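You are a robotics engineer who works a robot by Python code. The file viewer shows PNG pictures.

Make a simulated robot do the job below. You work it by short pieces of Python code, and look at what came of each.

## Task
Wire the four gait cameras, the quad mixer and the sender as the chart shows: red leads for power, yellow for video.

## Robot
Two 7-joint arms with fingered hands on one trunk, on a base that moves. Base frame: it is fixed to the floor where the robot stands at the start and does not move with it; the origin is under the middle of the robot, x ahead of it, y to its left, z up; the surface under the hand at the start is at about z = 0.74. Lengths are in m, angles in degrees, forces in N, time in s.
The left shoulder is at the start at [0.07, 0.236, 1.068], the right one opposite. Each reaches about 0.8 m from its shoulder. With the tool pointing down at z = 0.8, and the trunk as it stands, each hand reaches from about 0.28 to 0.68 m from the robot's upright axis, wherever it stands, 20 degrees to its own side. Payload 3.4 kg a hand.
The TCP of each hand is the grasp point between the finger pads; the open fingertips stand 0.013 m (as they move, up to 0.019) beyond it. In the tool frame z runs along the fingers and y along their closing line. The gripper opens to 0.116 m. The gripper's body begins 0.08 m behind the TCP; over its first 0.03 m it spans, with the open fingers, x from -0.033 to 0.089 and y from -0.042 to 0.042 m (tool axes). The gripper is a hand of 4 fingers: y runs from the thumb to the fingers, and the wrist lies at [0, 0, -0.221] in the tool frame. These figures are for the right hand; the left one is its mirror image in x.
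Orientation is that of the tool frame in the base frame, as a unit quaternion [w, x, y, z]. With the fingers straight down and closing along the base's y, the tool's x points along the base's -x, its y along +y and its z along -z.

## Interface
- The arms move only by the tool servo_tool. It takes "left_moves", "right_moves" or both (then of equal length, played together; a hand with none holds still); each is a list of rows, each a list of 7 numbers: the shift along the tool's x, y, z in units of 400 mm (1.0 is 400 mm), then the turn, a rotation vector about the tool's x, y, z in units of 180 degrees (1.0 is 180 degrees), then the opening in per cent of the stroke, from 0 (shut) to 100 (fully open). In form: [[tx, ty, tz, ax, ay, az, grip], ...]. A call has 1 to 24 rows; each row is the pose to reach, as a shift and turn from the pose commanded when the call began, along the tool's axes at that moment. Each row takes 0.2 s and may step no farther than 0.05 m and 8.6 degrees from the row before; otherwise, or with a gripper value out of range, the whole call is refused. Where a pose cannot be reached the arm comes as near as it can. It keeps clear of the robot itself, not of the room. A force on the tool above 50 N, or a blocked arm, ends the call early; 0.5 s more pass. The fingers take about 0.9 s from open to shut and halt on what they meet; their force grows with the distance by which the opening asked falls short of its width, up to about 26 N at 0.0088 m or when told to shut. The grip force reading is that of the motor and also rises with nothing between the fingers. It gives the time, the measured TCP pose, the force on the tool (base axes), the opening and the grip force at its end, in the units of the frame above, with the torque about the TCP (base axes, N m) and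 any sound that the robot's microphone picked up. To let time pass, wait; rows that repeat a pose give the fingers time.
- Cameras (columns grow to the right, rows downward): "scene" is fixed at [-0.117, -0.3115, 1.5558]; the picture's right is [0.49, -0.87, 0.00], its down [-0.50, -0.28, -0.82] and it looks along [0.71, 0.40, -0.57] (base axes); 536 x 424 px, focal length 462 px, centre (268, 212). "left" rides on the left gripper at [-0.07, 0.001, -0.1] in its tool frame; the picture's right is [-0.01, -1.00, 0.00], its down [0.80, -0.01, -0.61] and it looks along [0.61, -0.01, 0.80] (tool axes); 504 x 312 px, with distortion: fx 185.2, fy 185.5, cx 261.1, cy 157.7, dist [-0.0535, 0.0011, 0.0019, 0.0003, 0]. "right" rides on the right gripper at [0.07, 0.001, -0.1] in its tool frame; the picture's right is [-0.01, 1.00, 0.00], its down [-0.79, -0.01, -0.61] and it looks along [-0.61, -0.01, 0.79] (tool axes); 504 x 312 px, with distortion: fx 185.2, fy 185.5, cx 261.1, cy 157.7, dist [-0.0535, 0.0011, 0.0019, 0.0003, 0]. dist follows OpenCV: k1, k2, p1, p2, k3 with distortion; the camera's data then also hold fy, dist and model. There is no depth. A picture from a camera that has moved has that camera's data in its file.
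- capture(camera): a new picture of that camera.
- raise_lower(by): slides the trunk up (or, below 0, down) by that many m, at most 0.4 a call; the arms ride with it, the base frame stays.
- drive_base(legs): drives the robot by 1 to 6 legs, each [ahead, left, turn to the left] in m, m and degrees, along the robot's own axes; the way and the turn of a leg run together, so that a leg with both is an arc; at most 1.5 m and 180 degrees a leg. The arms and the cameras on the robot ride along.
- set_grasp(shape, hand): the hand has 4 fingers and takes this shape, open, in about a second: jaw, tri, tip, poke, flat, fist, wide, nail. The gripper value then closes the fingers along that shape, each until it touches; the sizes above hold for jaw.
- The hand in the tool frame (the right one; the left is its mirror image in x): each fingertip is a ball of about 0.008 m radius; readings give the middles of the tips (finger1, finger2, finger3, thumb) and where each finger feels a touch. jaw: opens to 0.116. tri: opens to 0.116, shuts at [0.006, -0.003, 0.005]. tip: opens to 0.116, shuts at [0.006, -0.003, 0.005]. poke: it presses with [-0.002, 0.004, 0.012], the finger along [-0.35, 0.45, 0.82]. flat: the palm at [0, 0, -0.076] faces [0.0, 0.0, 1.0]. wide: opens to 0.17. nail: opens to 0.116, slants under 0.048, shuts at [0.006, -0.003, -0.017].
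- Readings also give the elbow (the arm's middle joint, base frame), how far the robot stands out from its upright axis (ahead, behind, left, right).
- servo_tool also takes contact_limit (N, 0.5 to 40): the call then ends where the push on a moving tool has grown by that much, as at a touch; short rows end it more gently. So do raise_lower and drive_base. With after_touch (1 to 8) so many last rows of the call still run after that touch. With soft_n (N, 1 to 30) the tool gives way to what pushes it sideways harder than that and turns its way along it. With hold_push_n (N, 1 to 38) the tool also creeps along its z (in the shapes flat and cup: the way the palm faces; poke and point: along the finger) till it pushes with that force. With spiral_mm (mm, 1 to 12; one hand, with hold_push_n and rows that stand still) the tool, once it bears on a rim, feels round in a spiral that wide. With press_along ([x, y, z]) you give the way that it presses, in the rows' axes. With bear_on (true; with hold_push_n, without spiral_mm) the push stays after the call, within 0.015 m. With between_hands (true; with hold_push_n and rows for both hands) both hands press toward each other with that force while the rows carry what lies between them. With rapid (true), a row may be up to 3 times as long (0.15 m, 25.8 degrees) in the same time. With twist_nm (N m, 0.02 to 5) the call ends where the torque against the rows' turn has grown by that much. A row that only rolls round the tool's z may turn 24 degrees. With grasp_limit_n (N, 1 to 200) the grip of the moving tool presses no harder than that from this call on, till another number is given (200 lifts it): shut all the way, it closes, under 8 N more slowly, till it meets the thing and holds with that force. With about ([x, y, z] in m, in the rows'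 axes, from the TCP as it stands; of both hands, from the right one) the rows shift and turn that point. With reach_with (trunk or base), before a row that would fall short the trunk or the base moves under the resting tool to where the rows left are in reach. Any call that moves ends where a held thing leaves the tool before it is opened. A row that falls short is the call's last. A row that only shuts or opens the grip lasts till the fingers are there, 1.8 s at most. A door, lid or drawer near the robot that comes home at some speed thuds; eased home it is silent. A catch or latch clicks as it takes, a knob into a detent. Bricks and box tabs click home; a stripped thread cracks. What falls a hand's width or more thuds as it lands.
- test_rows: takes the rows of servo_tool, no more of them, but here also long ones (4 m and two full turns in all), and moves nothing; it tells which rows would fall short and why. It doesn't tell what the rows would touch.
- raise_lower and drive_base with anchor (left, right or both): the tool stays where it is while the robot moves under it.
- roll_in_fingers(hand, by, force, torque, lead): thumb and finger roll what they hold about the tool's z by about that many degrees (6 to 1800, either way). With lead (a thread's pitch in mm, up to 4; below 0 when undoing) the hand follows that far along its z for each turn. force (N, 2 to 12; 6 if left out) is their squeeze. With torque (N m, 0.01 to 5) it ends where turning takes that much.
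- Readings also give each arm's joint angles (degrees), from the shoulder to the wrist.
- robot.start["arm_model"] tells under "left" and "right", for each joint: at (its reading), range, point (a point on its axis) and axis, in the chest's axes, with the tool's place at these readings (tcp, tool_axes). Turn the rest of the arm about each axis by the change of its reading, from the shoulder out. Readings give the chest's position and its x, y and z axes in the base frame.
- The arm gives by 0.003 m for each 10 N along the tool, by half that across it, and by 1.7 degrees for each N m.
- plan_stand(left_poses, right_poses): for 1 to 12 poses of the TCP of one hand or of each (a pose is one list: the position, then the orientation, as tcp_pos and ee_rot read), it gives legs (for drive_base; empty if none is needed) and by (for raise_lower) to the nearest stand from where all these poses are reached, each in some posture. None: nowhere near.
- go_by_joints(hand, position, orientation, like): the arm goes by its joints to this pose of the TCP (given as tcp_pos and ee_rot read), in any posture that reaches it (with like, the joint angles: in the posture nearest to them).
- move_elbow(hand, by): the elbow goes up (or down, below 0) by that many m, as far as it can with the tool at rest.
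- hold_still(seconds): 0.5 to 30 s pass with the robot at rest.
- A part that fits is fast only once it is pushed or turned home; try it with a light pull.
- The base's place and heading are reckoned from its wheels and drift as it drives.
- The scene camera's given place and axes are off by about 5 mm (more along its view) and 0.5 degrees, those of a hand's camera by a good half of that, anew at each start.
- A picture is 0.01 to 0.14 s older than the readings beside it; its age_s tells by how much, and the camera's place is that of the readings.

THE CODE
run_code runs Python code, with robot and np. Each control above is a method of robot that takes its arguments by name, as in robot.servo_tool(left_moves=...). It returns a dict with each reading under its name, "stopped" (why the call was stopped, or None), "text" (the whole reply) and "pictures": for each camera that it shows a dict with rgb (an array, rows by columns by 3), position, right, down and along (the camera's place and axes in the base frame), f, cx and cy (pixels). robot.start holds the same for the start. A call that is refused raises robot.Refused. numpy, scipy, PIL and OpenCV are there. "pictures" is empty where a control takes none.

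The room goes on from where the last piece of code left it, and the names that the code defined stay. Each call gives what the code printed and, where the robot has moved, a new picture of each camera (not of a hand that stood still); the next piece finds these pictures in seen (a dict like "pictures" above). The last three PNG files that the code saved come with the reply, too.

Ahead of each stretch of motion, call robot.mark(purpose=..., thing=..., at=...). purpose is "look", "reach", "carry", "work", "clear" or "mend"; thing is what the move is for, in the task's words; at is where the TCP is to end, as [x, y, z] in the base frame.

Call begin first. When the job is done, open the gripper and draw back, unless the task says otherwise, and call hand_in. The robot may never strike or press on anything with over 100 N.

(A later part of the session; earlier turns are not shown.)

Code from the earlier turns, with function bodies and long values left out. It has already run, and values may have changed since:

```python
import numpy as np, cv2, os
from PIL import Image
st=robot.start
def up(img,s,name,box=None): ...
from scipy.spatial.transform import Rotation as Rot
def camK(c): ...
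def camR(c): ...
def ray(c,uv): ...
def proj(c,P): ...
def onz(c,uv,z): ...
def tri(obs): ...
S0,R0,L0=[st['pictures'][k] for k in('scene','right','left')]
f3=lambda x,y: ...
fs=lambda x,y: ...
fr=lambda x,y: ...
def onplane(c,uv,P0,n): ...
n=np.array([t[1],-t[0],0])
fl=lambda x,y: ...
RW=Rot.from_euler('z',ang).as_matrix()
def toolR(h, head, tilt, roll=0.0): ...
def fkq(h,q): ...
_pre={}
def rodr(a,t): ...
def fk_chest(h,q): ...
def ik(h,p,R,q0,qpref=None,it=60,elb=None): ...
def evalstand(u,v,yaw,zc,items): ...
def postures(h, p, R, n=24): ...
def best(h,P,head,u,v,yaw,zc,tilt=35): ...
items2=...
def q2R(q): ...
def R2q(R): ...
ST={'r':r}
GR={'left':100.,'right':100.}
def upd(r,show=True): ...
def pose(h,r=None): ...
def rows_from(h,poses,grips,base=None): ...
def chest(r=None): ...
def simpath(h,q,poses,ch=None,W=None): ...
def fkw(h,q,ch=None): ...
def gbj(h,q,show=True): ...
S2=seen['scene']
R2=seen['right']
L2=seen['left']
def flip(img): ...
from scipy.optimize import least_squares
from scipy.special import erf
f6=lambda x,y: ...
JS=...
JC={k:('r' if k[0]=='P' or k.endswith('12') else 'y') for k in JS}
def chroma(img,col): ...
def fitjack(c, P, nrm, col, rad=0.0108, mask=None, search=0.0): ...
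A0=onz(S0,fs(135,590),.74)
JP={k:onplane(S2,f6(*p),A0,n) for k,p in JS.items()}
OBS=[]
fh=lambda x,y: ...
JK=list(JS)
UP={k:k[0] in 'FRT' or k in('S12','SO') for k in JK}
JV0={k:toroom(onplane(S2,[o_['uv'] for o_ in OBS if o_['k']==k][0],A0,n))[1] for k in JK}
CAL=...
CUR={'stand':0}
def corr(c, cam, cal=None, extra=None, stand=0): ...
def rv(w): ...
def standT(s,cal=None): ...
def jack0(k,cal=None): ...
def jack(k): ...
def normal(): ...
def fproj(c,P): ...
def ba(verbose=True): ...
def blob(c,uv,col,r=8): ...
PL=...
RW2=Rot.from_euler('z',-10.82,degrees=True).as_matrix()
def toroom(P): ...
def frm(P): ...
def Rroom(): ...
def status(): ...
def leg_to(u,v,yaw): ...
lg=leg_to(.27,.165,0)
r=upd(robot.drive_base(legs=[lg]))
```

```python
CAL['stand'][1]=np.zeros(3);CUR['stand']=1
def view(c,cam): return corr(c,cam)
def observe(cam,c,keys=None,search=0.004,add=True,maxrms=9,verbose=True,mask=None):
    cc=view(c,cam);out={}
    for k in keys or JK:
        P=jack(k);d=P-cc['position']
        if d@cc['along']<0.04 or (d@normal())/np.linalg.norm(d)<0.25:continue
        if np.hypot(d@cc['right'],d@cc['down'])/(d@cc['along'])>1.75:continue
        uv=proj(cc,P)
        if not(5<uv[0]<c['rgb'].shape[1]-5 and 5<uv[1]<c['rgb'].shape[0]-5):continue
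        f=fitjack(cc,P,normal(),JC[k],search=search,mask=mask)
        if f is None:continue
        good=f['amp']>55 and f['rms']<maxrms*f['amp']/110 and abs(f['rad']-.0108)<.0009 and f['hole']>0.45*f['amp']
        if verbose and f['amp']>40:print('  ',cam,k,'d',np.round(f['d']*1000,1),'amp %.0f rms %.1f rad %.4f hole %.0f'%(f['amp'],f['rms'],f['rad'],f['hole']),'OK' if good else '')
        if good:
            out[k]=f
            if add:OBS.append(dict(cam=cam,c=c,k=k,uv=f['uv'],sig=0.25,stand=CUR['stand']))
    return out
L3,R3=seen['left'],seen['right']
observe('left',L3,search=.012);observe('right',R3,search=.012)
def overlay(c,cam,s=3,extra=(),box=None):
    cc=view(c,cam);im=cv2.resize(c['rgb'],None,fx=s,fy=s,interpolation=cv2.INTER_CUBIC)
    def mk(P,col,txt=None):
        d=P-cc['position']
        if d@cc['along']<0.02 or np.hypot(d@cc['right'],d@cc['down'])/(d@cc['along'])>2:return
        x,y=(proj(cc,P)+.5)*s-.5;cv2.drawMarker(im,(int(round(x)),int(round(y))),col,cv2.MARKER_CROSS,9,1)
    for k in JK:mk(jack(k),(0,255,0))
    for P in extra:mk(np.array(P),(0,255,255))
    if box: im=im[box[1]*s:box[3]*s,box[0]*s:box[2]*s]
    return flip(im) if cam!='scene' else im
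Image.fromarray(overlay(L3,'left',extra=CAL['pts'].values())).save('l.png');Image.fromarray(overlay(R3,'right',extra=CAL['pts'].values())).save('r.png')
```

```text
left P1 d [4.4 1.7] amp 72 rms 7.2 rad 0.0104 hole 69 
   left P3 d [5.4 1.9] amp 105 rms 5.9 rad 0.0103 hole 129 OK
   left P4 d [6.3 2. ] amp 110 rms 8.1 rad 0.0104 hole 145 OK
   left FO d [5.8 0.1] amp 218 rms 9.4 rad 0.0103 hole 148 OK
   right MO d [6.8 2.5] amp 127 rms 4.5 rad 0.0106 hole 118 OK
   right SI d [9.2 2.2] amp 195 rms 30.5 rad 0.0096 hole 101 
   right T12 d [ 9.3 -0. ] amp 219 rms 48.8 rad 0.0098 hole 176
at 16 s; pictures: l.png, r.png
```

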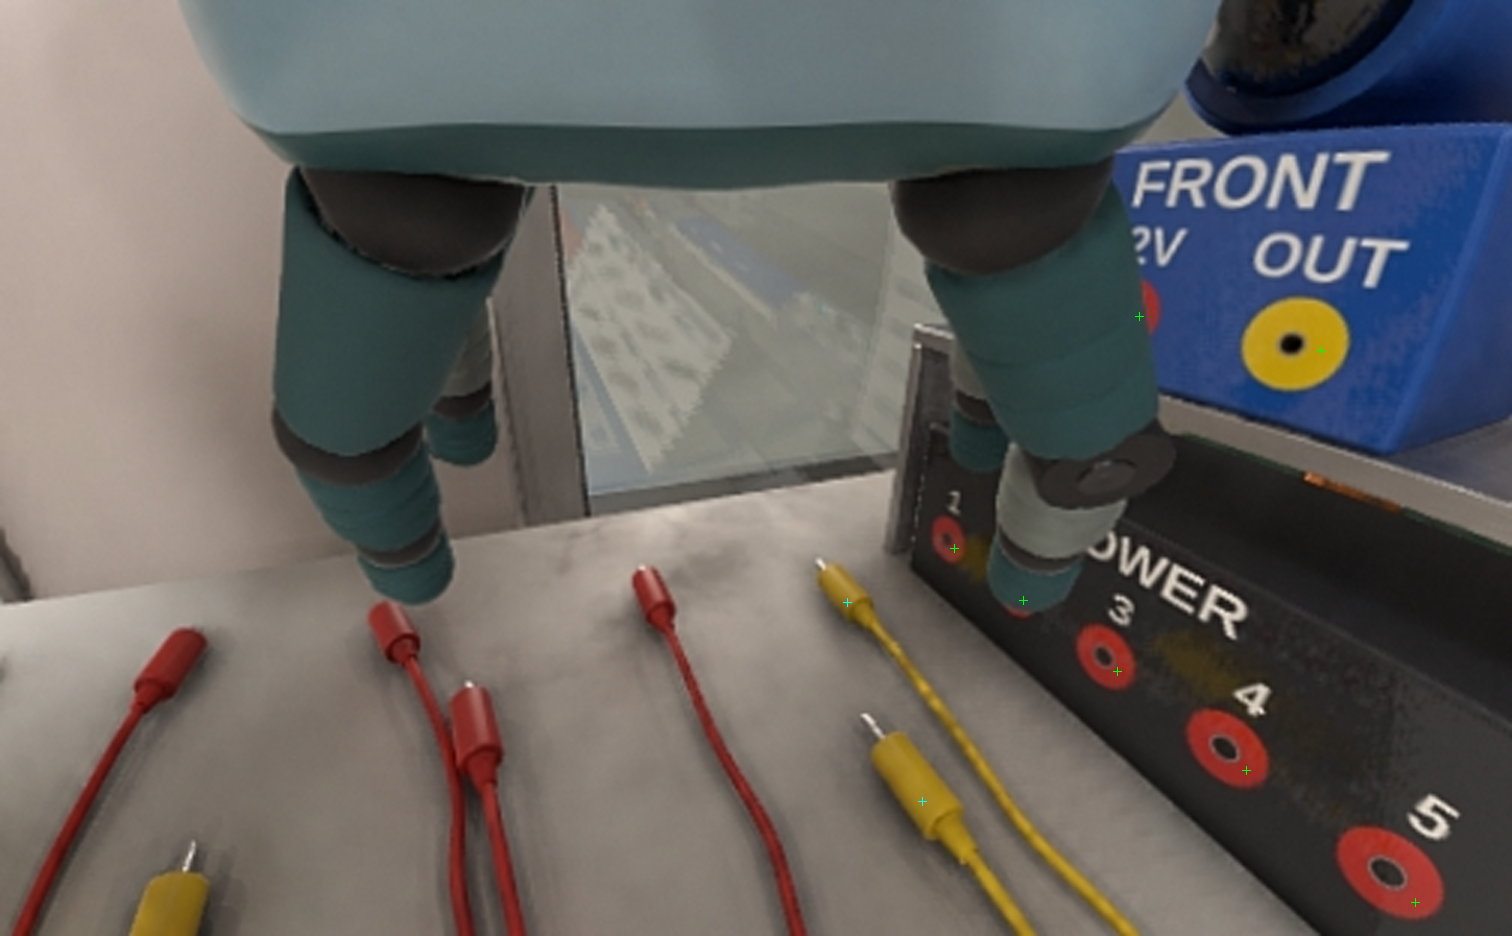

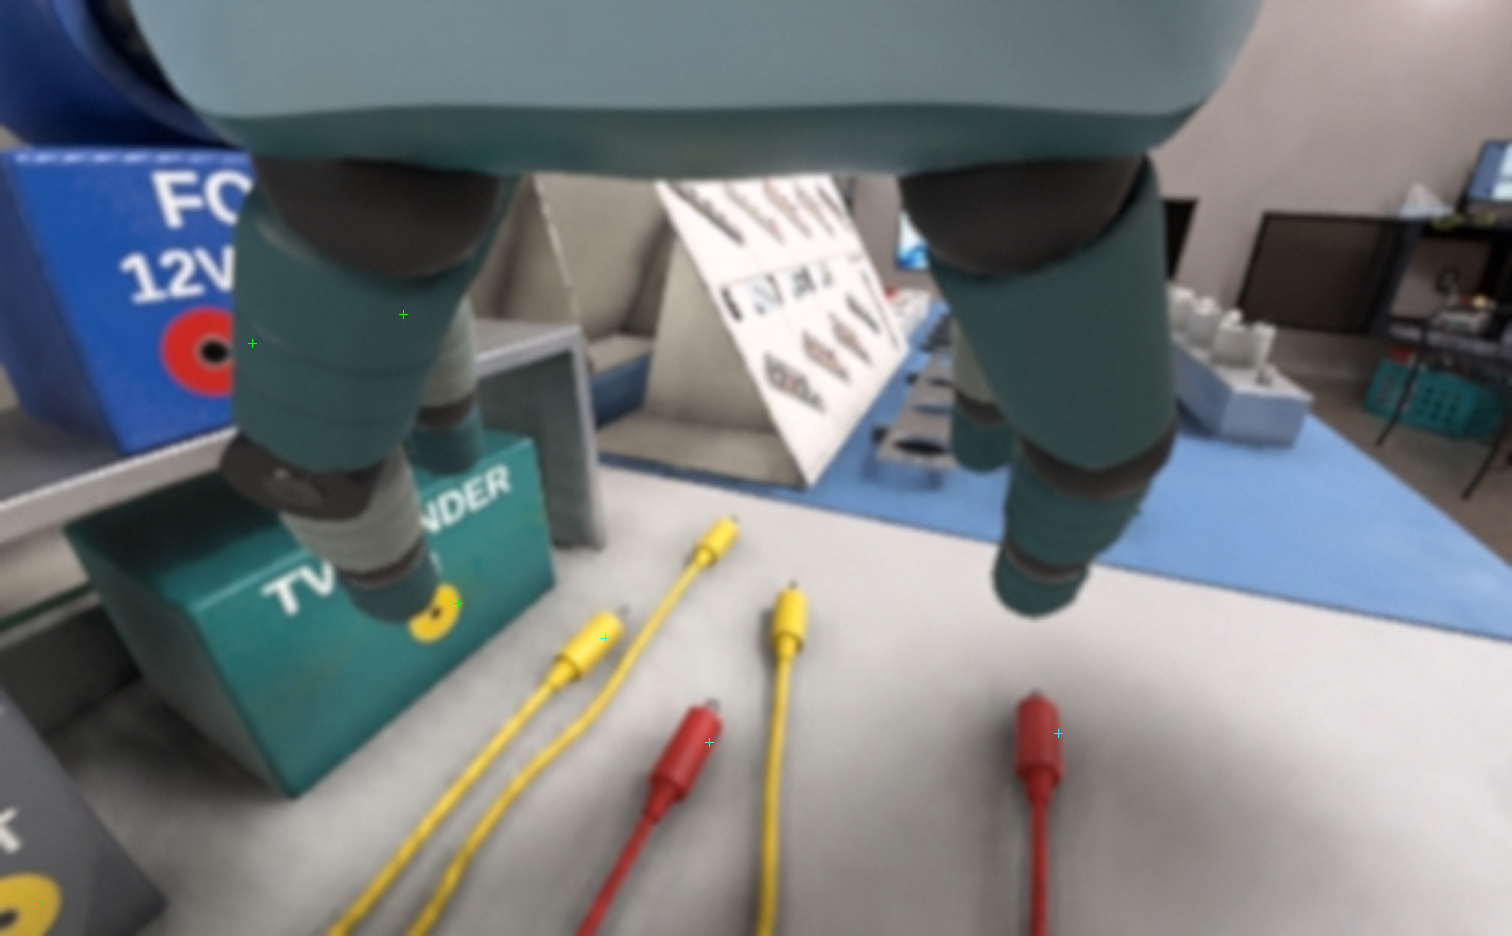

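```python
RAD=0.0102
_fj=fitjack
def fitjack(c,P,nrm,col,rad=RAD,mask=None,search=0.0): return _fj(c,P,nrm,col,rad,mask,search)
def fingermask(c):
    im=cv2.GaussianBlur(c['rgb'],(0,0),.8).astype(float);R_,G_,B_=im[...,0],im[...,1],im[...,2]
    return (G_>R_*1.25)&(B_>R_*1.2)&(G_<125)&(np.abs(G_-B_)<14)
def observe(cam,c,keys=None,search=0.004,add=True,maxrms=9,verbose=True,mask=None):
    cc=view(c,cam);out={}
    for k in keys or JK:
        P=jack(k);d=P-cc['position']
        if d@cc['along']<0.04 or (d@normal())/np.linalg.norm(d)<0.25:continue
        if np.hypot(d@cc['right'],d@cc['down'])/(d@cc['along'])>1.9:continue
        uv=proj(cc,P)
        if not(5<uv[0]<c['rgb'].shape[1]-5 and 5<uv[1]<c['rgb'].shape[0]-5):continue
        f=fitjack(cc,P,normal(),JC[k],search=search,mask=mask)
        if f is None:continue
        good=f['amp']>55 and f['rms']<maxrms*max(f['amp'],90)/110 and abs(f['rad']-RAD)<.0008 and f['hole']>0.45*f['amp']
        if verbose and f['amp']>40:print('  ',cam,k,'d',np.round(f['d']*1000,1),'amp %.0f rms %.1f rad %.4f hole %.0f'%(f['amp'],f['rms'],f['rad'],f['hole']),'OK' if good else '')
        if good:
            out[k]=f
            if add:OBS.append(dict(cam=cam,c=c,k=k,uv=f['uv'],sig=0.25,stand=CUR['stand']))
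    return out
fu=lambda x,y,s=3:(503-((x+.5)/s-.5),311-((y+.5)/s-.5))
OBS.append(dict(cam='right',c=R3,k='T12',uv=np.array(fu(214,351)),sig=.5,stand=1));OBS.append(dict(cam='right',c=R3,k='SI',uv=np.array(fu(435,612)),sig=.5,stand=1))
for cam,c,k,col,uv in[('left',L3,'L10l','y',fu(845,590)),('left',L3,'L9l','y',fu(916,785)),('right',R3,'L10r','y',fu(590,648)),('right',R3,'L8r','r',fu(686,750)),('right',R3,'L6r','r',fu(1038,740))]:
    OBS.append(dict(cam=cam,c=c,k=k,uv=blob(c,uv,col,22),sig=1.0,stand=1))
ba(False);observe('left',L3,['P5','P1']);ba()
for k in CAL['pts']:print(k,CAL['pts'][k]@RW2)

from scipy.spatial.transform import Slerp
from scipy.interpolate import PchipInterpolator
def HP(h,P,head,tilt=35,roll=0.):
    return frm(P),Rroom()@toolR(h,head,tilt,roll)
def path(h,wps,g=None,start=None,m=200):
    # dense smooth path through waypoints [(p,R)], optional grips per waypoint
    W=[start or pose(h)]+list(wps);P=np.array([w[0] for w in W]);Rm=W[len(W)//2][1]
    V=np.array([Rot.from_matrix(Rm.T@w[1]).as_rotvec() for w in W])
    G=np.array([GR[h]]+list(g if g is not None else [GR[h]]*len(wps)),float)
    return P,V,G,Rm
def plan(moves,v=0.03,w=7.0,minrows=3,ease=True):
    # moves: {hand:(waypoints,grips)}, the same number of waypoints for each hand
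    D={h:path(h,*mv) for h,mv in moves.items()}
    seg=np.max([np.maximum.reduce([np.linalg.norm(np.diff(P,axis=0),axis=1)/v,np.degrees(np.linalg.norm(np.diff(V,axis=0),axis=1))/w,np.abs(np.diff(G))/22,np.full(len(G)-1,.3)]) for P,V,G,Rm in D.values()],axis=0)
    T=np.r_[0,np.cumsum(seg)];I={h:PchipInterpolator(T,np.c_[P,V,G]) for h,(P,V,G,Rm) in D.items()}
    n_=max(minrows,int(np.ceil(T[-1]))+(1 if ease else 0))
    while True:
        wt=np.ones(n_)
        if ease and n_>2: wt[0]=wt[-1]=.5
        ts=np.cumsum(wt)/wt.sum()*T[-1];out={};ok=True
        for h in D:
            X=I[h](ts);ps=[(x[:3],D[h][3]@rv(x[3:6])) for x in X];pr=pose(h)
            for p in ps:
                if np.linalg.norm(p[0]-pr[0])>min(.047,v*1.5) or np.degrees(Rot.from_matrix(pr[1].T@p[1]).magnitude())>8.2:ok=False
                pr=p
            out[h]=(ps,X[:,6])
        if ok:return out
        n_+=1
def check(pl,verbose=True):
    ok=True
    for h,(ps,g) in pl.items():
        Q=simpath(h,ST['r'][h+'_joint angles'],ps);qs=np.array([q for q,e,el in Q]);rg=_pre[h][5];el=np.array([toroom(x[2]) for x in Q])
        mg=np.minimum(qs-rg[:,0],rg[:,1]-qs).min(0);e=max(x[1] for x in Q)
        if verbose:print('  sim',h,len(ps),'rows end q',np.round(qs[-1]).astype(int),'margins',np.round(mg).astype(int),'err %.4f'%e,'elbow v %.2f..%.2f zmin %.2f'%(el[:,1].min(),el[:,1].max(),el[:,2].min()))
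        if e>.004 or el[:,1].max()>.595 or el[:,2].min()<.86:ok=False
    return ok
def run(pl,show=True,**kw):
    n_=len(next(iter(pl.values()))[0]);k=int(np.ceil(n_/24));idx=np.array_split(np.arange(n_),k)
    for ii in idx:
        a={h+'_moves':rows_from(h,[ps[i] for i in ii],[g[i] for i in ii]) for h,(ps,g) in pl.items()}
        r=upd(robot.servo_tool(**a,**kw),False)
        for h,(ps,g) in pl.items():GR[h]=float(g[ii[-1]])
        if r['stopped']:break
    if show:
        status()
        for h,(ps,g) in pl.items():print('  miss',h,np.round((pose(h)[0]-ps[-1][0])@Rroom()*1000,1),'mm',np.round(np.degrees(Rot.from_matrix(pose(h)[1]@ps[-1][1].T).as_rotvec()@Rroom()),1))
    return r
pl=plan({'left':([HP('left',(.675,.50,.815),80,33,-5)],[30]),'right':([HP('right',(.68,-.035,.815),-78,32,6)],[30])})
print(check(pl));print(toolR('left',80,33,-5)[:,2],toolR('right',-78,32,6)[:,2])
```

```text
left P5 d [ 0.1 -0.1] amp 112 rms 9.7 rad 0.0105 hole 145 
   left P1 d [-0.1  0.1] amp 71 rms 6.8 rad 0.0105 hole 69 OK
scene [-0.0051 -0.003   0.009  -0.004  -0.0083 -0.0084] +- [0.0034 0.0032 0.0025 0.0026 0.0031 0.0023]
left [-0.0013 -0.0001 -0.0029 -0.0019 -0.0001  0.0005] +- [0.001  0.0016 0.0013 0.0027 0.0023 0.0022]
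right [-0.0014  0.0018  0.0012 -0.0013 -0.003   0.0005] +- [0.0014 0.0016 0.0012 0.0025 0.0026 0.002 ]
rack [ 0.7649  0.0086 -0.0003  0.7714  0.879 ] +- [0.0018 0.0028 0.0006 0.0019 0.0017]
jv [ 0.5351  0.4959  0.4558  0.4161  0.3762  0.3016  0.2567  0.2169  0.177   0.1374  0.0924 -0.0322  0.4824  0.4387  0.3232  0.2793  0.1638  0.1202  0.0046
 -0.0389] +- 0.0015909589985036742
stand {1: array([-0.0044, -0.0062, -0.0038])} +- {1: array([0.0014, 0.0009, 0.0025])}
rms 0.3576050608307178
   scene {} 20 rms 0.06
   left {'L9l': (np.float64(-0.9), np.float64(-1.2))} 9 rms 0.38
   right {} 8 rms 0.27
   right {} 15 rms 0.18
   scene {} 11 rms 0.19
   left {} 8 rms 0.17
   left {'L9l': (np.float64(0.9), np.float64(1.0))} 6 rms 0.39
   right {} 6 rms 0.17
L10l [0.7215 0.5374 0.7477]
L10r [ 0.7228 -0.0692  0.7466]
L1l [0.3278 0.4367 0.7457]
L1r [ 0.3301 -0.1784  0.7413]
L2l [0.364  0.5839 0.7458]
L2r [ 0.3615 -0.0256  0.7467]
L3l [0.4096 0.4886 0.7465]
L3r [ 0.3813 -0.1237  0.7424]
L4r [ 0.4475 -0.0271  0.7482]
L5r [ 0.5274 -0.0105  0.7476]
L6r [ 0.5566 -0.0922  0.7468]
L8r [ 0.6616 -0.0418  0.7476]
L9l [0.6934 0.446  0.7469]
  sim left 5 rows end q [ -1  26 -23 105  -9 -97  14] margins [ 61  49 124  27 155  11 158] err 0.0000 elbow v 0.51..0.52 zmin 1.01
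  sim right 5 rows end q [  10   15  -42   99  -13 -107   27] margins [ 73  38 104  31 151   3 145] err 0.0000 elbow v -0.16..-0.13 zmin 1.00
True
[ 0.1666  0.5237 -0.8355] [ 0.1969 -0.4999 -0.8434]
at 16 s; pictures: none, as the robot has not moved
```

```python
pl=plan({'left':([HP('left',(.672,.50,.815),80,33,-5)],[30]),'right':([HP('right',(.673,-.035,.815),-78,32,6)],[30])})
robot.mark(purpose="reach",thing="first yellow lead, both plugs",at=[float(x) for x in pl['right'][0][-1][0]])
r=run(pl)
print(r['left_fingertips'],r['right_fingertips']);print(r['pictures'].keys())
```

```text
t 17.9 stopped: None | base [0.3015, 0.111, -10.4] chest [0.3007, 0.1102, 1.2573] {"left joints allow a turn about the tool's z of": [230.0, -140.0], "right joints allow a turn about the tool's z of": [120.0, -260.0]}
  left uvz [0.6718 0.4981 0.8171] q [ -1  26 -23 106 -10 -98  15] elb [0.356 0.511 1.011] F [-0.4  0.  -0.1] open 0.0375 gf 5.9
  right uvz [ 0.6741 -0.0347  0.8152] q [   9   16  -43  100  -14 -107   28] elb [ 0.405 -0.132  0.995] F [-0.4  0.2  0.7] open 0.0376 gf 4.9
  miss left [-0.2 -1.9  2.1] mm [-0.   0.  -0.1]
  miss right [1.1 0.3 0.2] mm [-0.  -0.2  0.3]
[[-0.019, 0.0282, 0.005], [0.0199, 0.0281, 0.0056], [0.0191, -0.0269, 0.004], [-0.019, -0.0265, 0.0041]] [[0.0188, 0.0285, 0.0047], [-0.0185, 0.0281, 0.0038], [-0.019, -0.0291, 0.005], [0.0193, -0.0272, 0.0054]]
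dict_keys([])
at 18 s; pictures: scene, right, left
```

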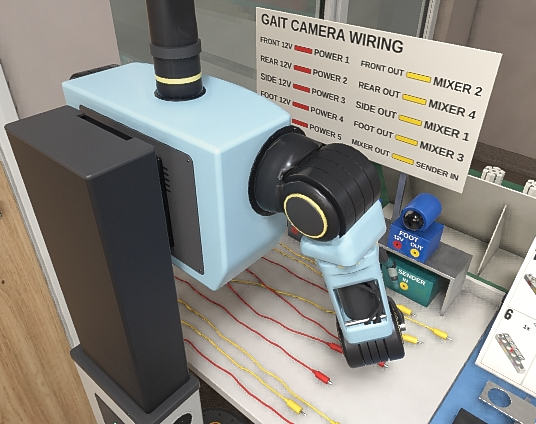

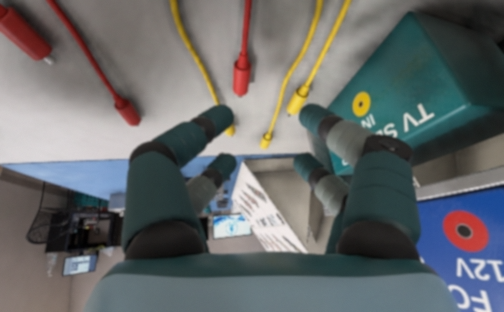

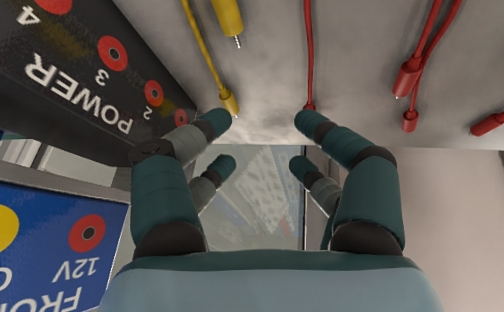

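```python
L4,R4=seen['left'],seen['right'];r4=ST['r']
observe('left',L4);observe('right',R4);ba()
def camtool(cam,c,r=None):
    # corrected camera expressed in the tool frame
    cc=view(c,cam);p,R=pose(cam,r);d=dict(cc);d.update(position=(cc['position']-p)@R,right=cc['right']@R,down=cc['down']@R,along=cc['along']@R);return d
def drawballs(im,ct,s,balls,col=(255,0,255)):
    for P,rad in balls:
        P=np.array(P);d=P-ct['position'];d/=np.linalg.norm(d);e1=np.cross(d,[.3,.2,1]);e1/=np.linalg.norm(e1);e2=np.cross(d,e1)
        uv=proj(ct,[P+rad*(np.cos(a)*e1+np.sin(a)*e2) for a in np.linspace(0,6.283,40)])
        cv2.polylines(im,[np.round(((uv+.5)*s-.5)*8).astype(np.int32)],True,col,1,cv2.LINE_AA,3)
for cam,c in(('left',L4),('right',R4)):
    ct=camtool(cam,c);print(ct['position'],ct['along'])
    im=cv2.resize(c['rgb'],None,fx=4,fy=4,interpolation=cv2.INTER_CUBIC);drawballs(im,ct,4,[(p,.008) for p in r4[cam+'_fingertips']])
    Image.fromarray(im[:1100,400:1800]).save(cam[0]+'.png')
```

```text
left P1 d [ 1.  -1.3] amp 63 rms 9.7 rad 0.0100 hole 68 
   left P2 d [ 1.  -0.7] amp 88 rms 8.2 rad 0.0107 hole 116 
   left P3 d [ 0.8 -0.9] amp 105 rms 9.7 rad 0.0105 hole 134 
   left F12 d [ 0.9 -0.6] amp 137 rms 9.7 rad 0.0105 hole 113 OK
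   right SI d [0.8 2.5] amp 205 rms 7.1 rad 0.0100 hole 133 OK
   right T12 d [0.2 0.2] amp 201 rms 11.9 rad 0.0103 hole 163 OK
scene [-0.0052 -0.003   0.0068 -0.0037 -0.0076 -0.008 ] +- [0.0034 0.0032 0.0024 0.0026 0.003  0.0023]
left [-0.0017  0.0001 -0.0035 -0.0018  0.0001  0.0012] +- [0.001  0.0016 0.0012 0.0026 0.0023 0.0021]
right [-0.0025  0.0018  0.0012 -0.0018 -0.0033  0.0015] +- [0.0014 0.0016 0.0012 0.0025 0.0026 0.0019]
rack [ 0.7658  0.0077 -0.0002  0.7714  0.8791] +- [0.0015 0.0027 0.0005 0.0018 0.0017]
jv [ 0.5351  0.4958  0.4556  0.4159  0.3758  0.3011  0.2561  0.2162  0.1762  0.1365  0.0918 -0.0334  0.4825  0.4385  0.3229  0.2789  0.1631  0.1194  0.0035
 -0.04  ] +- 0.0015673606843148228
stand {1: array([-0.0038, -0.0061, -0.0061])} +- {1: array([0.0013, 0.0009, 0.0024])}
rms 0.45835021233331313
   right {} 8 rms 0.27
   right {} 15 rms 0.19
   scene {} 11 rms 0.20
   left {} 8 rms 0.14
   left {'L9l': (np.float64(1.2), np.float64(0.8))} 6 rms 0.53
   right {'MO': (np.float64(0.2), np.float64(1.5)), 'SI': (np.float64(0.5), np.float64(0.8)), 'L10r': (np.float64(0.6), np.float64(0.9)), 'L8r': (np.float64(0.4), np.float64(0.9)), 'L6r': (np.float64(0.6), np.float64(1.1))} 6 rms 0.77
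   left {} 1 rms 0.57
   right {'SI': (np.float64(-0.6), np.float64(-1.0)), 'T12': (np.float64(-0.3), np.float64(-0.7))} 2 rms 0.71
[-0.0719  0.0025 -0.1008] [ 0.6101 -0.0045  0.7923]
[ 0.0681 -0.0017 -0.0997] [-0.6097 -0.0113  0.7925]
at 18 s; pictures: l.png, r.png
```

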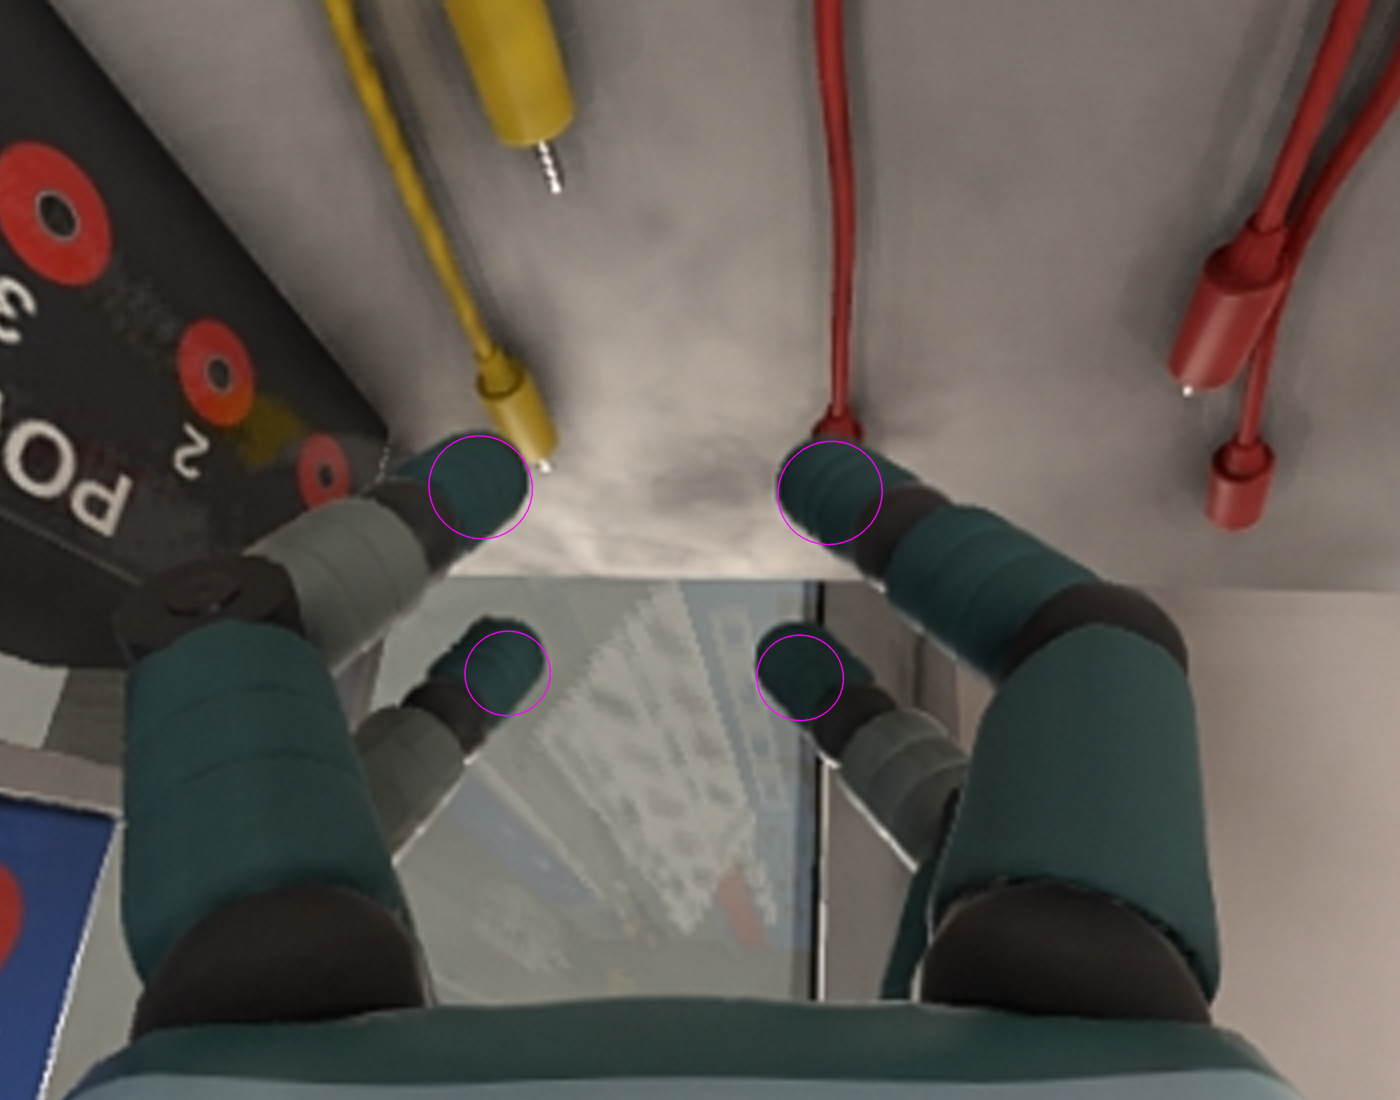

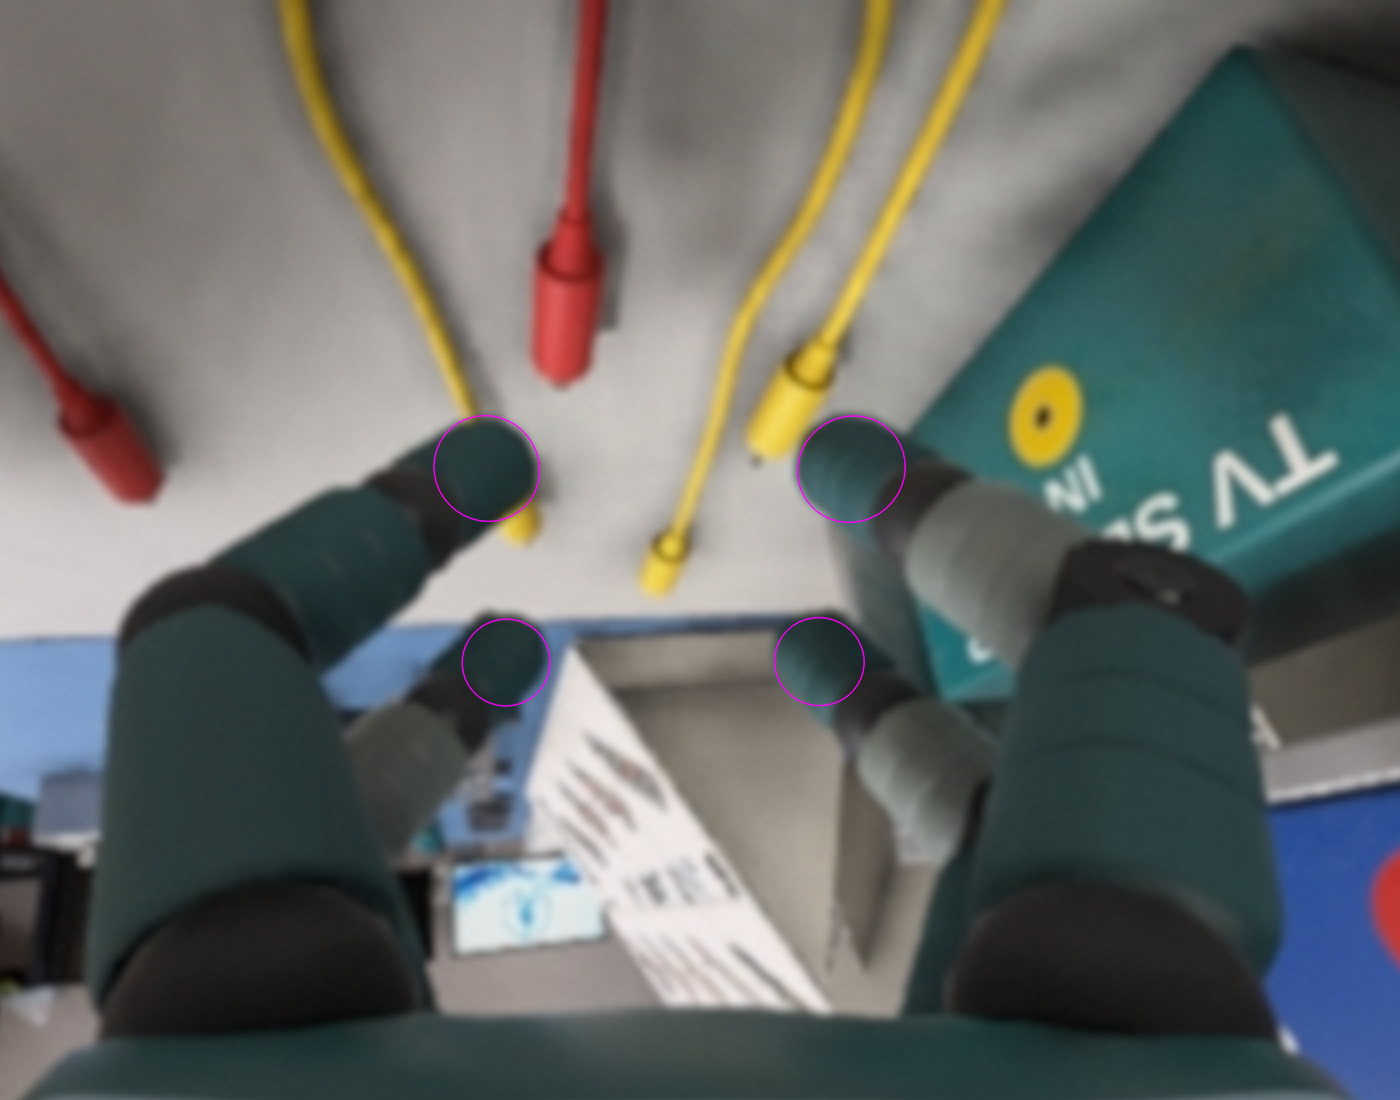

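```python
L5=robot.capture(camera='left')['pictures']['left'];R5=robot.capture(camera='right')['pictures']['right']
print(L5['position']-L4['position'],R5['position']-R4['position'])
observe('left',L5,add=False);observe('right',R5,add=False)
f4=lambda x,y:((x+400+.5)/4-.5,(y+.5)/4-.5)
ct=camtool('left',L4)
for nme,p in[('tip',(828,490)),('dip',(905,535)),('pip',(1085,655)),('pipL',(215,630)),('mcp',(1065,1000)),('mcpL',(285,1000))]:
    print(nme,onplane(ct,f4(*p),np.array([-.019,0,0]),np.array([1.,0,0])))
for nme,p in[('pip outer',(1188,660)),('pipL outer',(115,610)),('mid low',(985,505)),('mid up',(990,678)),('prox outer',(1218,960))]:
    print(nme,onplane(ct,f4(*p),np.array([-.019,0,0]),np.array([1.,0,0])))
ct0=camtool('left',L4)
for nme,p in[('tip',(1105,372)),('pip',(1165,515)),('pip outer',(1240,520)),('pipL outer',(338,480))]:
    print('open',nme,onplane(ct0,f3(*p),np.array([-.019,0,0]),np.array([1.,0,0])))
# plug features on the table
cc=view(L4,'left');cc3=view(L3,'left')
print('pin tip L9l',tri([(cc,f4(557,192)),(cc3,fu(864,714))]))
P=tri([(cc,f4(557,192)),(cc3,fu(864,714))])[0];print(toroom(P))
for nme,p in[('pintip',(864,714)),('front',(886,746)),('rear',(942,823)),('relief end',(968,858)),('side1',(890,796)),('side2',(935,773))]:
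    print(nme,toroom(onz(cc3,fu(*p),P[2])))
up(flip(L3['rgb']),10,'l.png',(260,170,400,312))
up(flip(L4['rgb']),5,'r.png',(300,0,504,312))
```

```text
[0. 0. 0.] [0. 0. 0.]
   left P1 d [ 0.3 -0.7] amp 67 rms 10.3 rad 0.0100 hole 72 
   left P2 d [ 0.4 -0.2] amp 94 rms 8.6 rad 0.0107 hole 124 
   left P3 d [ 0.5 -0.4] amp 111 rms 10.3 rad 0.0105 hole 141 
   left F12 d [ 0.3 -0.3] amp 144 rms 10.3 rad 0.0105 hole 120 OK
   right SI d [0.2 1.2] amp 214 rms 7.7 rad 0.0102 hole 140 OK
   right T12 d [0.  0.4] amp 209 rms 12.7 rad 0.0105 hole 172 OK
tip [-0.019  -0.0266  0.0051]
dip [-0.019  -0.035  -0.0087]
pip [-0.019  -0.0487 -0.0356]
pipL [-0.019   0.0534 -0.0321]
mcp [-0.019  -0.0285 -0.0755]
mcpL [-0.019   0.0282 -0.0757]
pip outer [-0.019  -0.0609 -0.0364]
pipL outer [-0.019   0.0683 -0.0282]
mid low [-0.019  -0.0503  0.0009]
mid up [-0.019  -0.0358 -0.0398]
prox outer [-0.019  -0.042  -0.0728]
open tip [-0.019  -0.0662  0.0046]
open pip [-0.019  -0.054  -0.0411]
open pip outer [-0.019  -0.0652 -0.0422]
open pipL outer [-0.019   0.0728 -0.0342]
pin tip L9l (array([0.7726, 0.3421, 0.748 ]), [array([-0. ,  0.2]), array([-0. , -0.2])])
[0.6935 0.4747 0.748 ]
pintip [0.6936 0.4749 0.748 ]
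front [0.6933 0.4612 0.748 ]
rear [0.6934 0.4333 0.748 ]
relief end [0.6936 0.4226 0.748 ]
side1 [0.6844 0.4458 0.748 ]
side2 [0.7019 0.4473 0.748 ]
at 18 s; pictures: l.png, r.png
```

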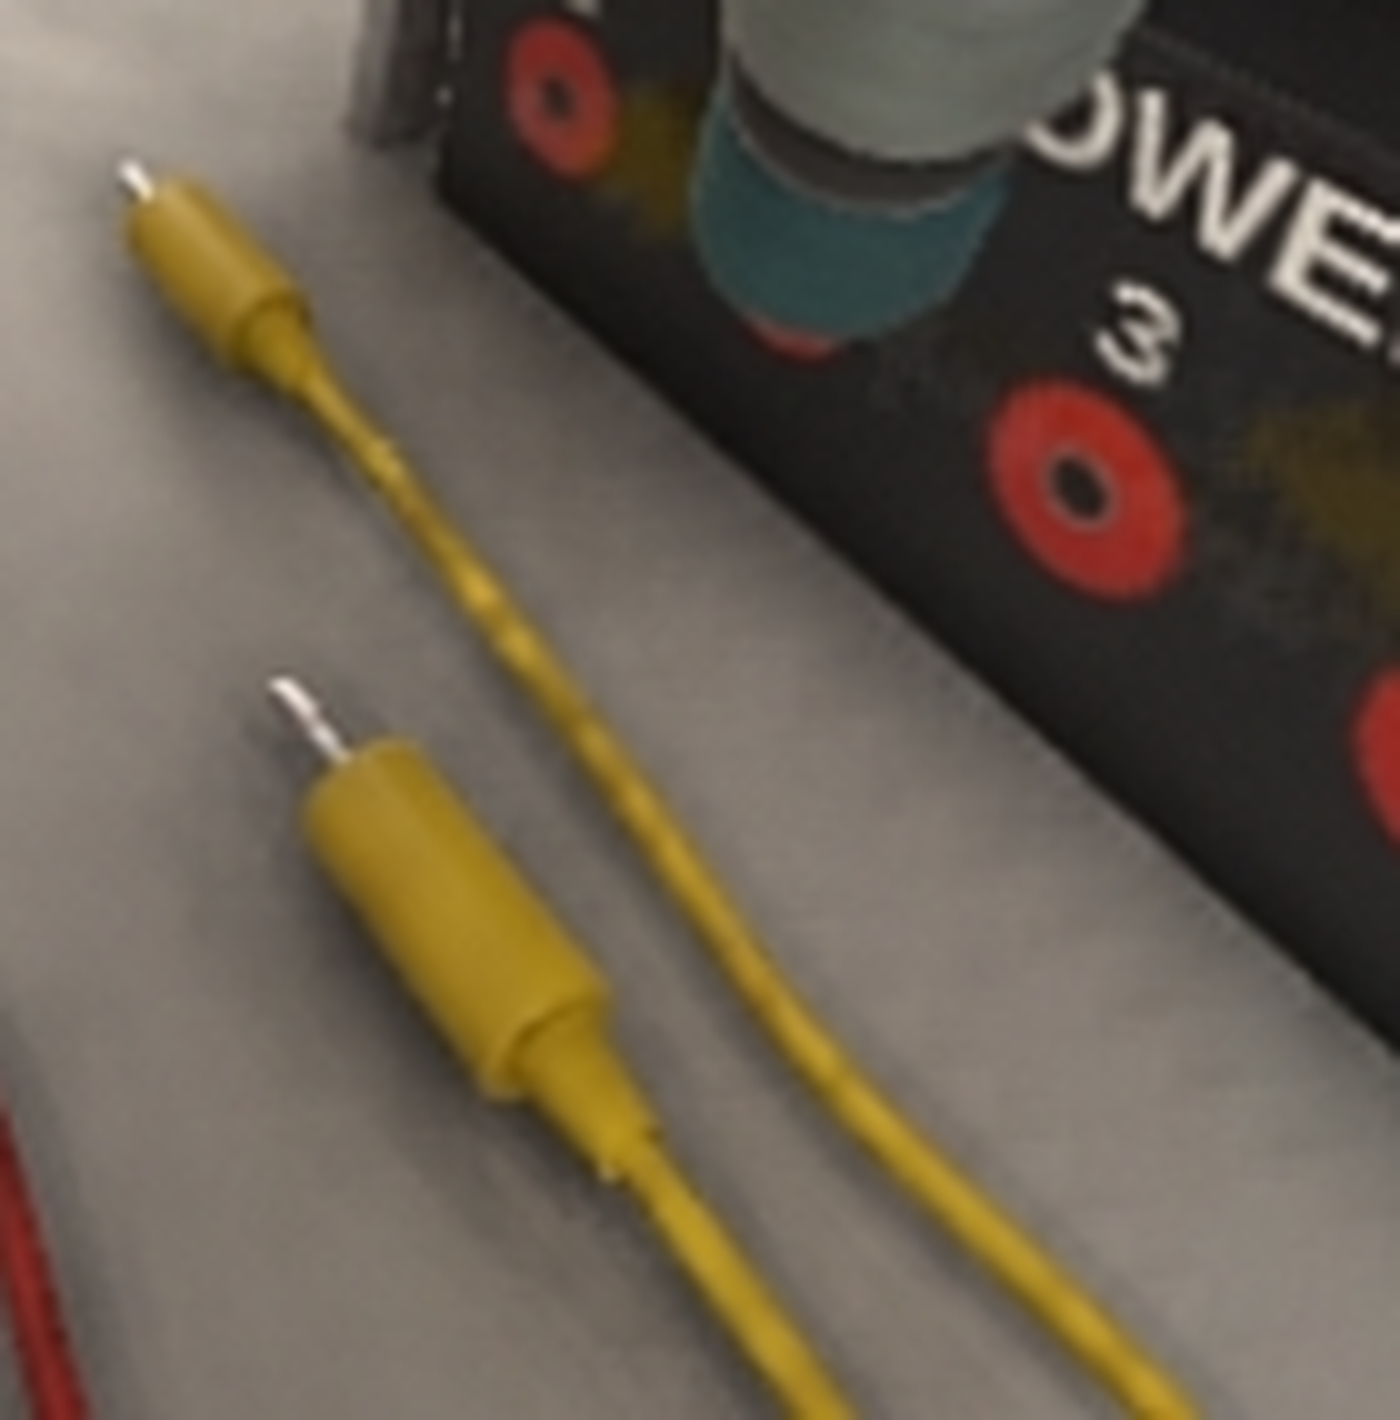

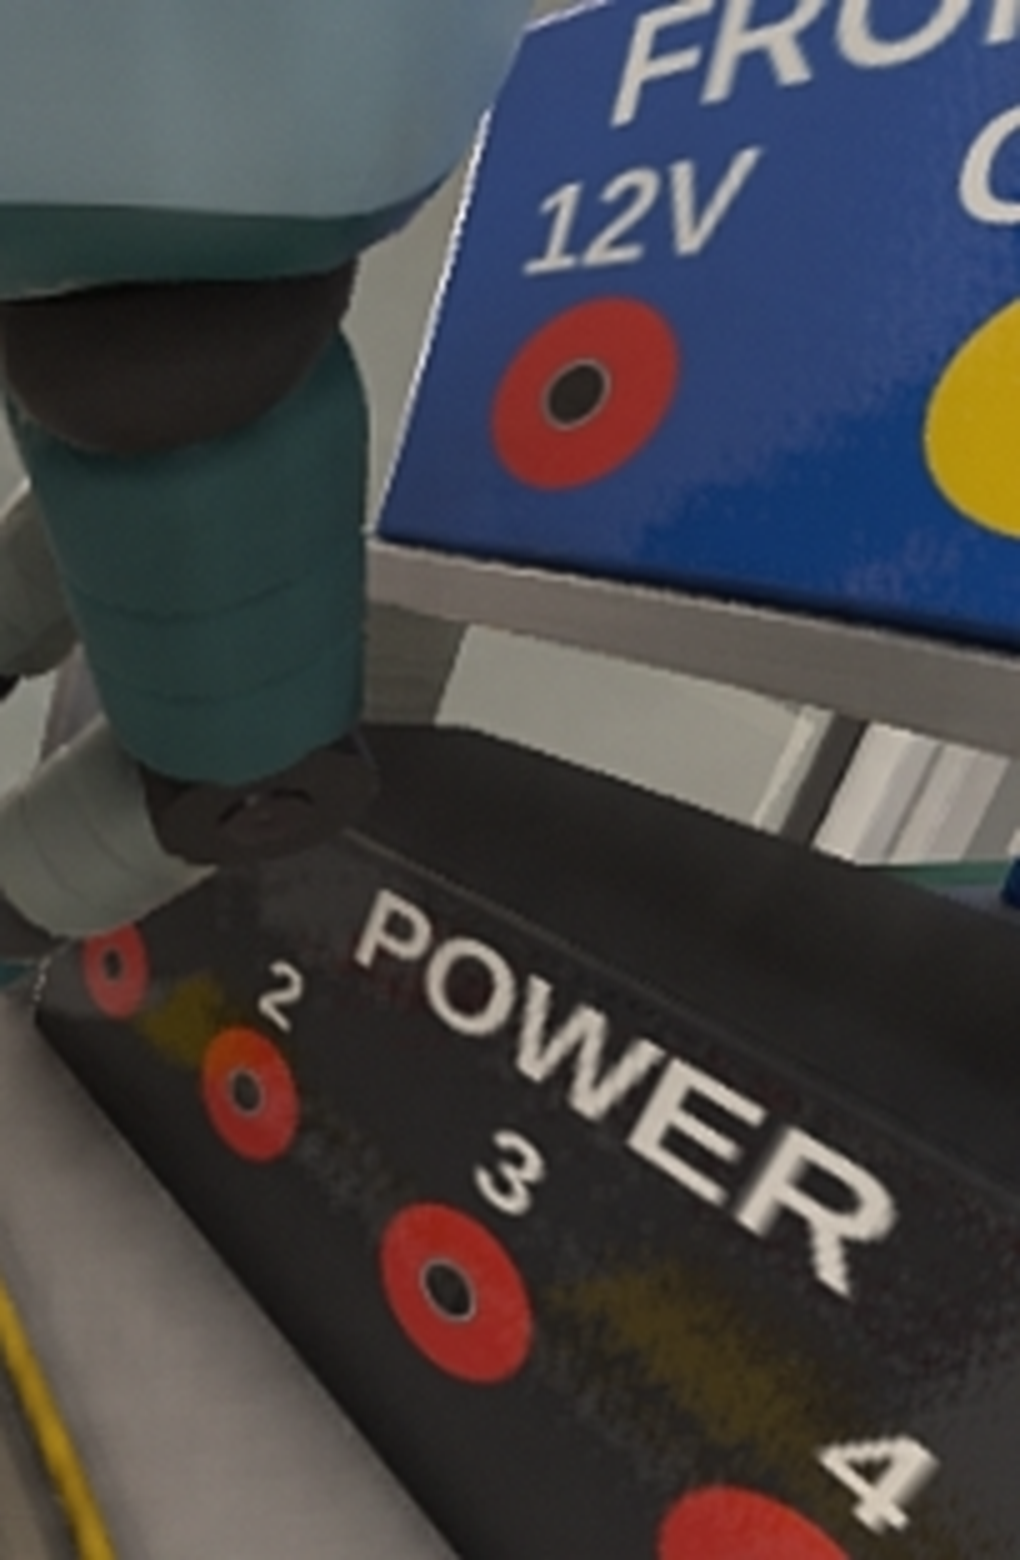

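```python
cs=corr(S2,'scene')
for nme,a,b,p in[('front','F12','FO',(434,163)),('rear','R12','RO',(708,274)),('side','S12','SO',(1027,409)),('foot','T12','TO',(1400,568))]:
    mid=(jack0(a)+jack0(b))/2;print(nme,onplane(cs,f6(*p),mid,RW2[:,1])@RW2)
for nme,p in[('shelfL',(258,272)),('shelfR',(1640,922)),('legRb',(1567,1142)),('legLb',(270,465)),('senRb',(1480,1093)),('senRt',(1518,945)),('senLb',(1193,942)),('mixRb',(1117,906)),('mixLb',(648,660)),('powRb',(600,635)),('powLb',(295,475)),('footTR',(1492,688)),('footBL',(1245,725))]:
    print(nme,onplane(cs,f6(*p),jack0('M1'),RW2[:,0])@RW2)
print(onz(cs,f6(1567,1142),.74)@RW2,onz(cs,f6(1480,1093),.74)@RW2)
# wrist size from the start picture
cs0=corr(S0,'scene');pL=np.array(st['left_tcp_pos']);d=(pL+[0,0,.15]-cs0['position'])@cs0['along'];print('flange dia',(458-352)/3*d/462.4,'housing dia',(443-316)/3*(pL+[0,0,.221]-cs0['position'])@cs0['along']/462.4)
for z in(.08,.11,.125,.16,.221):print(z,(proj(cs0,pL+[0,0,z])+.5)*3)
def best2(h,P,head,u,v,yaw,zc,tilt):
    return best(h,P,head,u,v,yaw,zc,tilt)
for tilt in(5,48):
  print('tilt',tilt)
  for name,h,P,head in [i for i in items2 if i[0] in('L10','L5','L2','P1','M2','MO','FtO','L1')]:
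    s=''
    for zc in(1.26,1.36):
        b=best(h,P,head,.27,.165,0,zc,tilt);s+=' | '+('   --    ' if b is None else '%4.0f v%.2f %s'%(b[0],b[2][1],np.round(b[1]).astype(int)))
    print(f'  {name:5s}{h:6s}',s)
```

```text
front [0.7737 0.4541 0.9574]
rear [0.7722 0.2945 0.9603]
side [0.7721 0.1348 0.9598]
foot [ 0.7731 -0.0247  0.9578]
shelfL [0.7679 0.5702 0.8585]
shelfR [ 0.7679 -0.1413  0.8578]
legRb [ 0.7679 -0.1401  0.7413]
legLb [0.7679 0.5703 0.7423]
senRb [ 0.7679 -0.1039  0.7431]
senRt [ 0.7679 -0.1024  0.8219]
senLb [0.7679 0.024  0.744 ]
mixRb [0.7679 0.0603 0.7422]
mixLb [0.7679 0.3163 0.7433]
powRb [0.7679 0.3459 0.7433]
powLb [0.7679 0.5517 0.7443]
footTR [ 0.7679 -0.0692  0.9283]
footBL [0.7679 0.0198 0.8632]
[ 0.7692 -0.1398  0.74  ] [ 0.771  -0.1031  0.74  ]
flange dia 0.061080892840568696 housing dia 0.06943292330219954
0.08 [421.3677 504.281 ]
0.11 [413.3951 460.1406]
0.125 [409.2816 437.3665]
0.16 [399.3348 382.296 ]
0.221 [380.7333 279.3089]
tilt 5
  L10  left    |   16 v0.54 [ 14  32 -16  73  30 -82   5] |   15 v0.52 [ 32  31 -55  40  52 -54   8]
  L10  right   |   33 v-0.19 [ 27  30 -50  79  36 -82  35] |   23 v-0.13 [ 29  18 -54  50  34 -64  29]
  L5   left    |   18 v0.53 [-34  26  16 109  26 -80  -4] |   16 v0.54 [-25  30   1  86  26 -62  -1]
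  L5   right   |   25 v-0.21 [ -7  33 -45 115  15 -90  50] |   31 v-0.17 [ -5  26 -48  92  11 -73  48]
  L1   left    |    --     |    9 v0.52 [-57  26 -15 107  -4 -49  33]
  L2   left    |    3 v0.46 [-63   9  29 121  28 -64 -19] |   14 v0.49 [-52  17  17  97  25 -50 -14]
  L1   right   |    --     |    9 v-0.22 [-57  33 -11 106   6 -46  30]
  P1   left    |   13 v0.55 [ 20  35 -22  70  39 -77 -85] |   11 v0.52 [ 38  31 -60  36  64 -50 -88]
  MO   left    |    --     |    --    
  M2   right   |   -7 v0.01 [ 48 -12 -70  38  39 -71 -40] |    --    
  FtO  right   |   26 v-0.23 [ 40  40 -53  94  51 -89 -49] |   38 v-0.20 [ 35  33 -56  79  44 -75 -54]
  L2   right   |   14 v-0.21 [-49  34 -34 130 -10 -77  49] |   26 v-0.18 [-40  27 -36 105 -10 -63  48]
tilt 48
  L10  left    |   23 v0.47 [ 22  19 -38  61 -14 -92  29] |    --    
  L10  right   |    7 v-0.06 [ 38   2 -69  44   8 -99  48] |    --    
  L5   left    |   17 v0.53 [-24  31 -20 102 -23 -93  32] |   27 v0.50 [-12  24 -28  73 -26 -79  41]
  L5   right   |    --     |    3 v-0.03 [ 14  -2 -72  46  -4 -98  67]
  L1   left    |   12 v0.49 [ -44   23  -43  109  -45 -103   57] |   21 v0.46 [-31  16 -46  80 -39 -92  67]
  L2   left    |   11 v0.54 [-55  33 -15 114 -33 -85  47] |   26 v0.50 [-40  22 -19  85 -39 -72  51]
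  L1   right   |   17 v-0.17 [-49  25 -32 112 -44 -96  51] |   26 v-0.15 [-34  21 -40  84 -38 -87  63]
  P1   left    |   20 v0.52 [-14  27   0  89  28 -27 -91] |   23 v0.51 [  -1   26  -15   58   48   -7 -109]
  MO   left    |   -1 v0.34 [ 29  -6 -77  58 -23 -62  -2] |    --    
  M2   right   |    4 v-0.04 [ 25  -1 -73  65 -25 -61  -6] |    --    
  FtO  right   |   27 v-0.25 [  4  45 -40 117  -3 -58 -31] |   38 v-0.21 [ -1  33 -37  97 -15 -42 -31]
  L2   right   |    3 v-0.09 [ -31    9  -51   98  -47 -112   54] |   12 v-0.08 [ -14    7  -64   68  -26 -102   73]
at 18 s; pictures: none, as the robot has not moved
```

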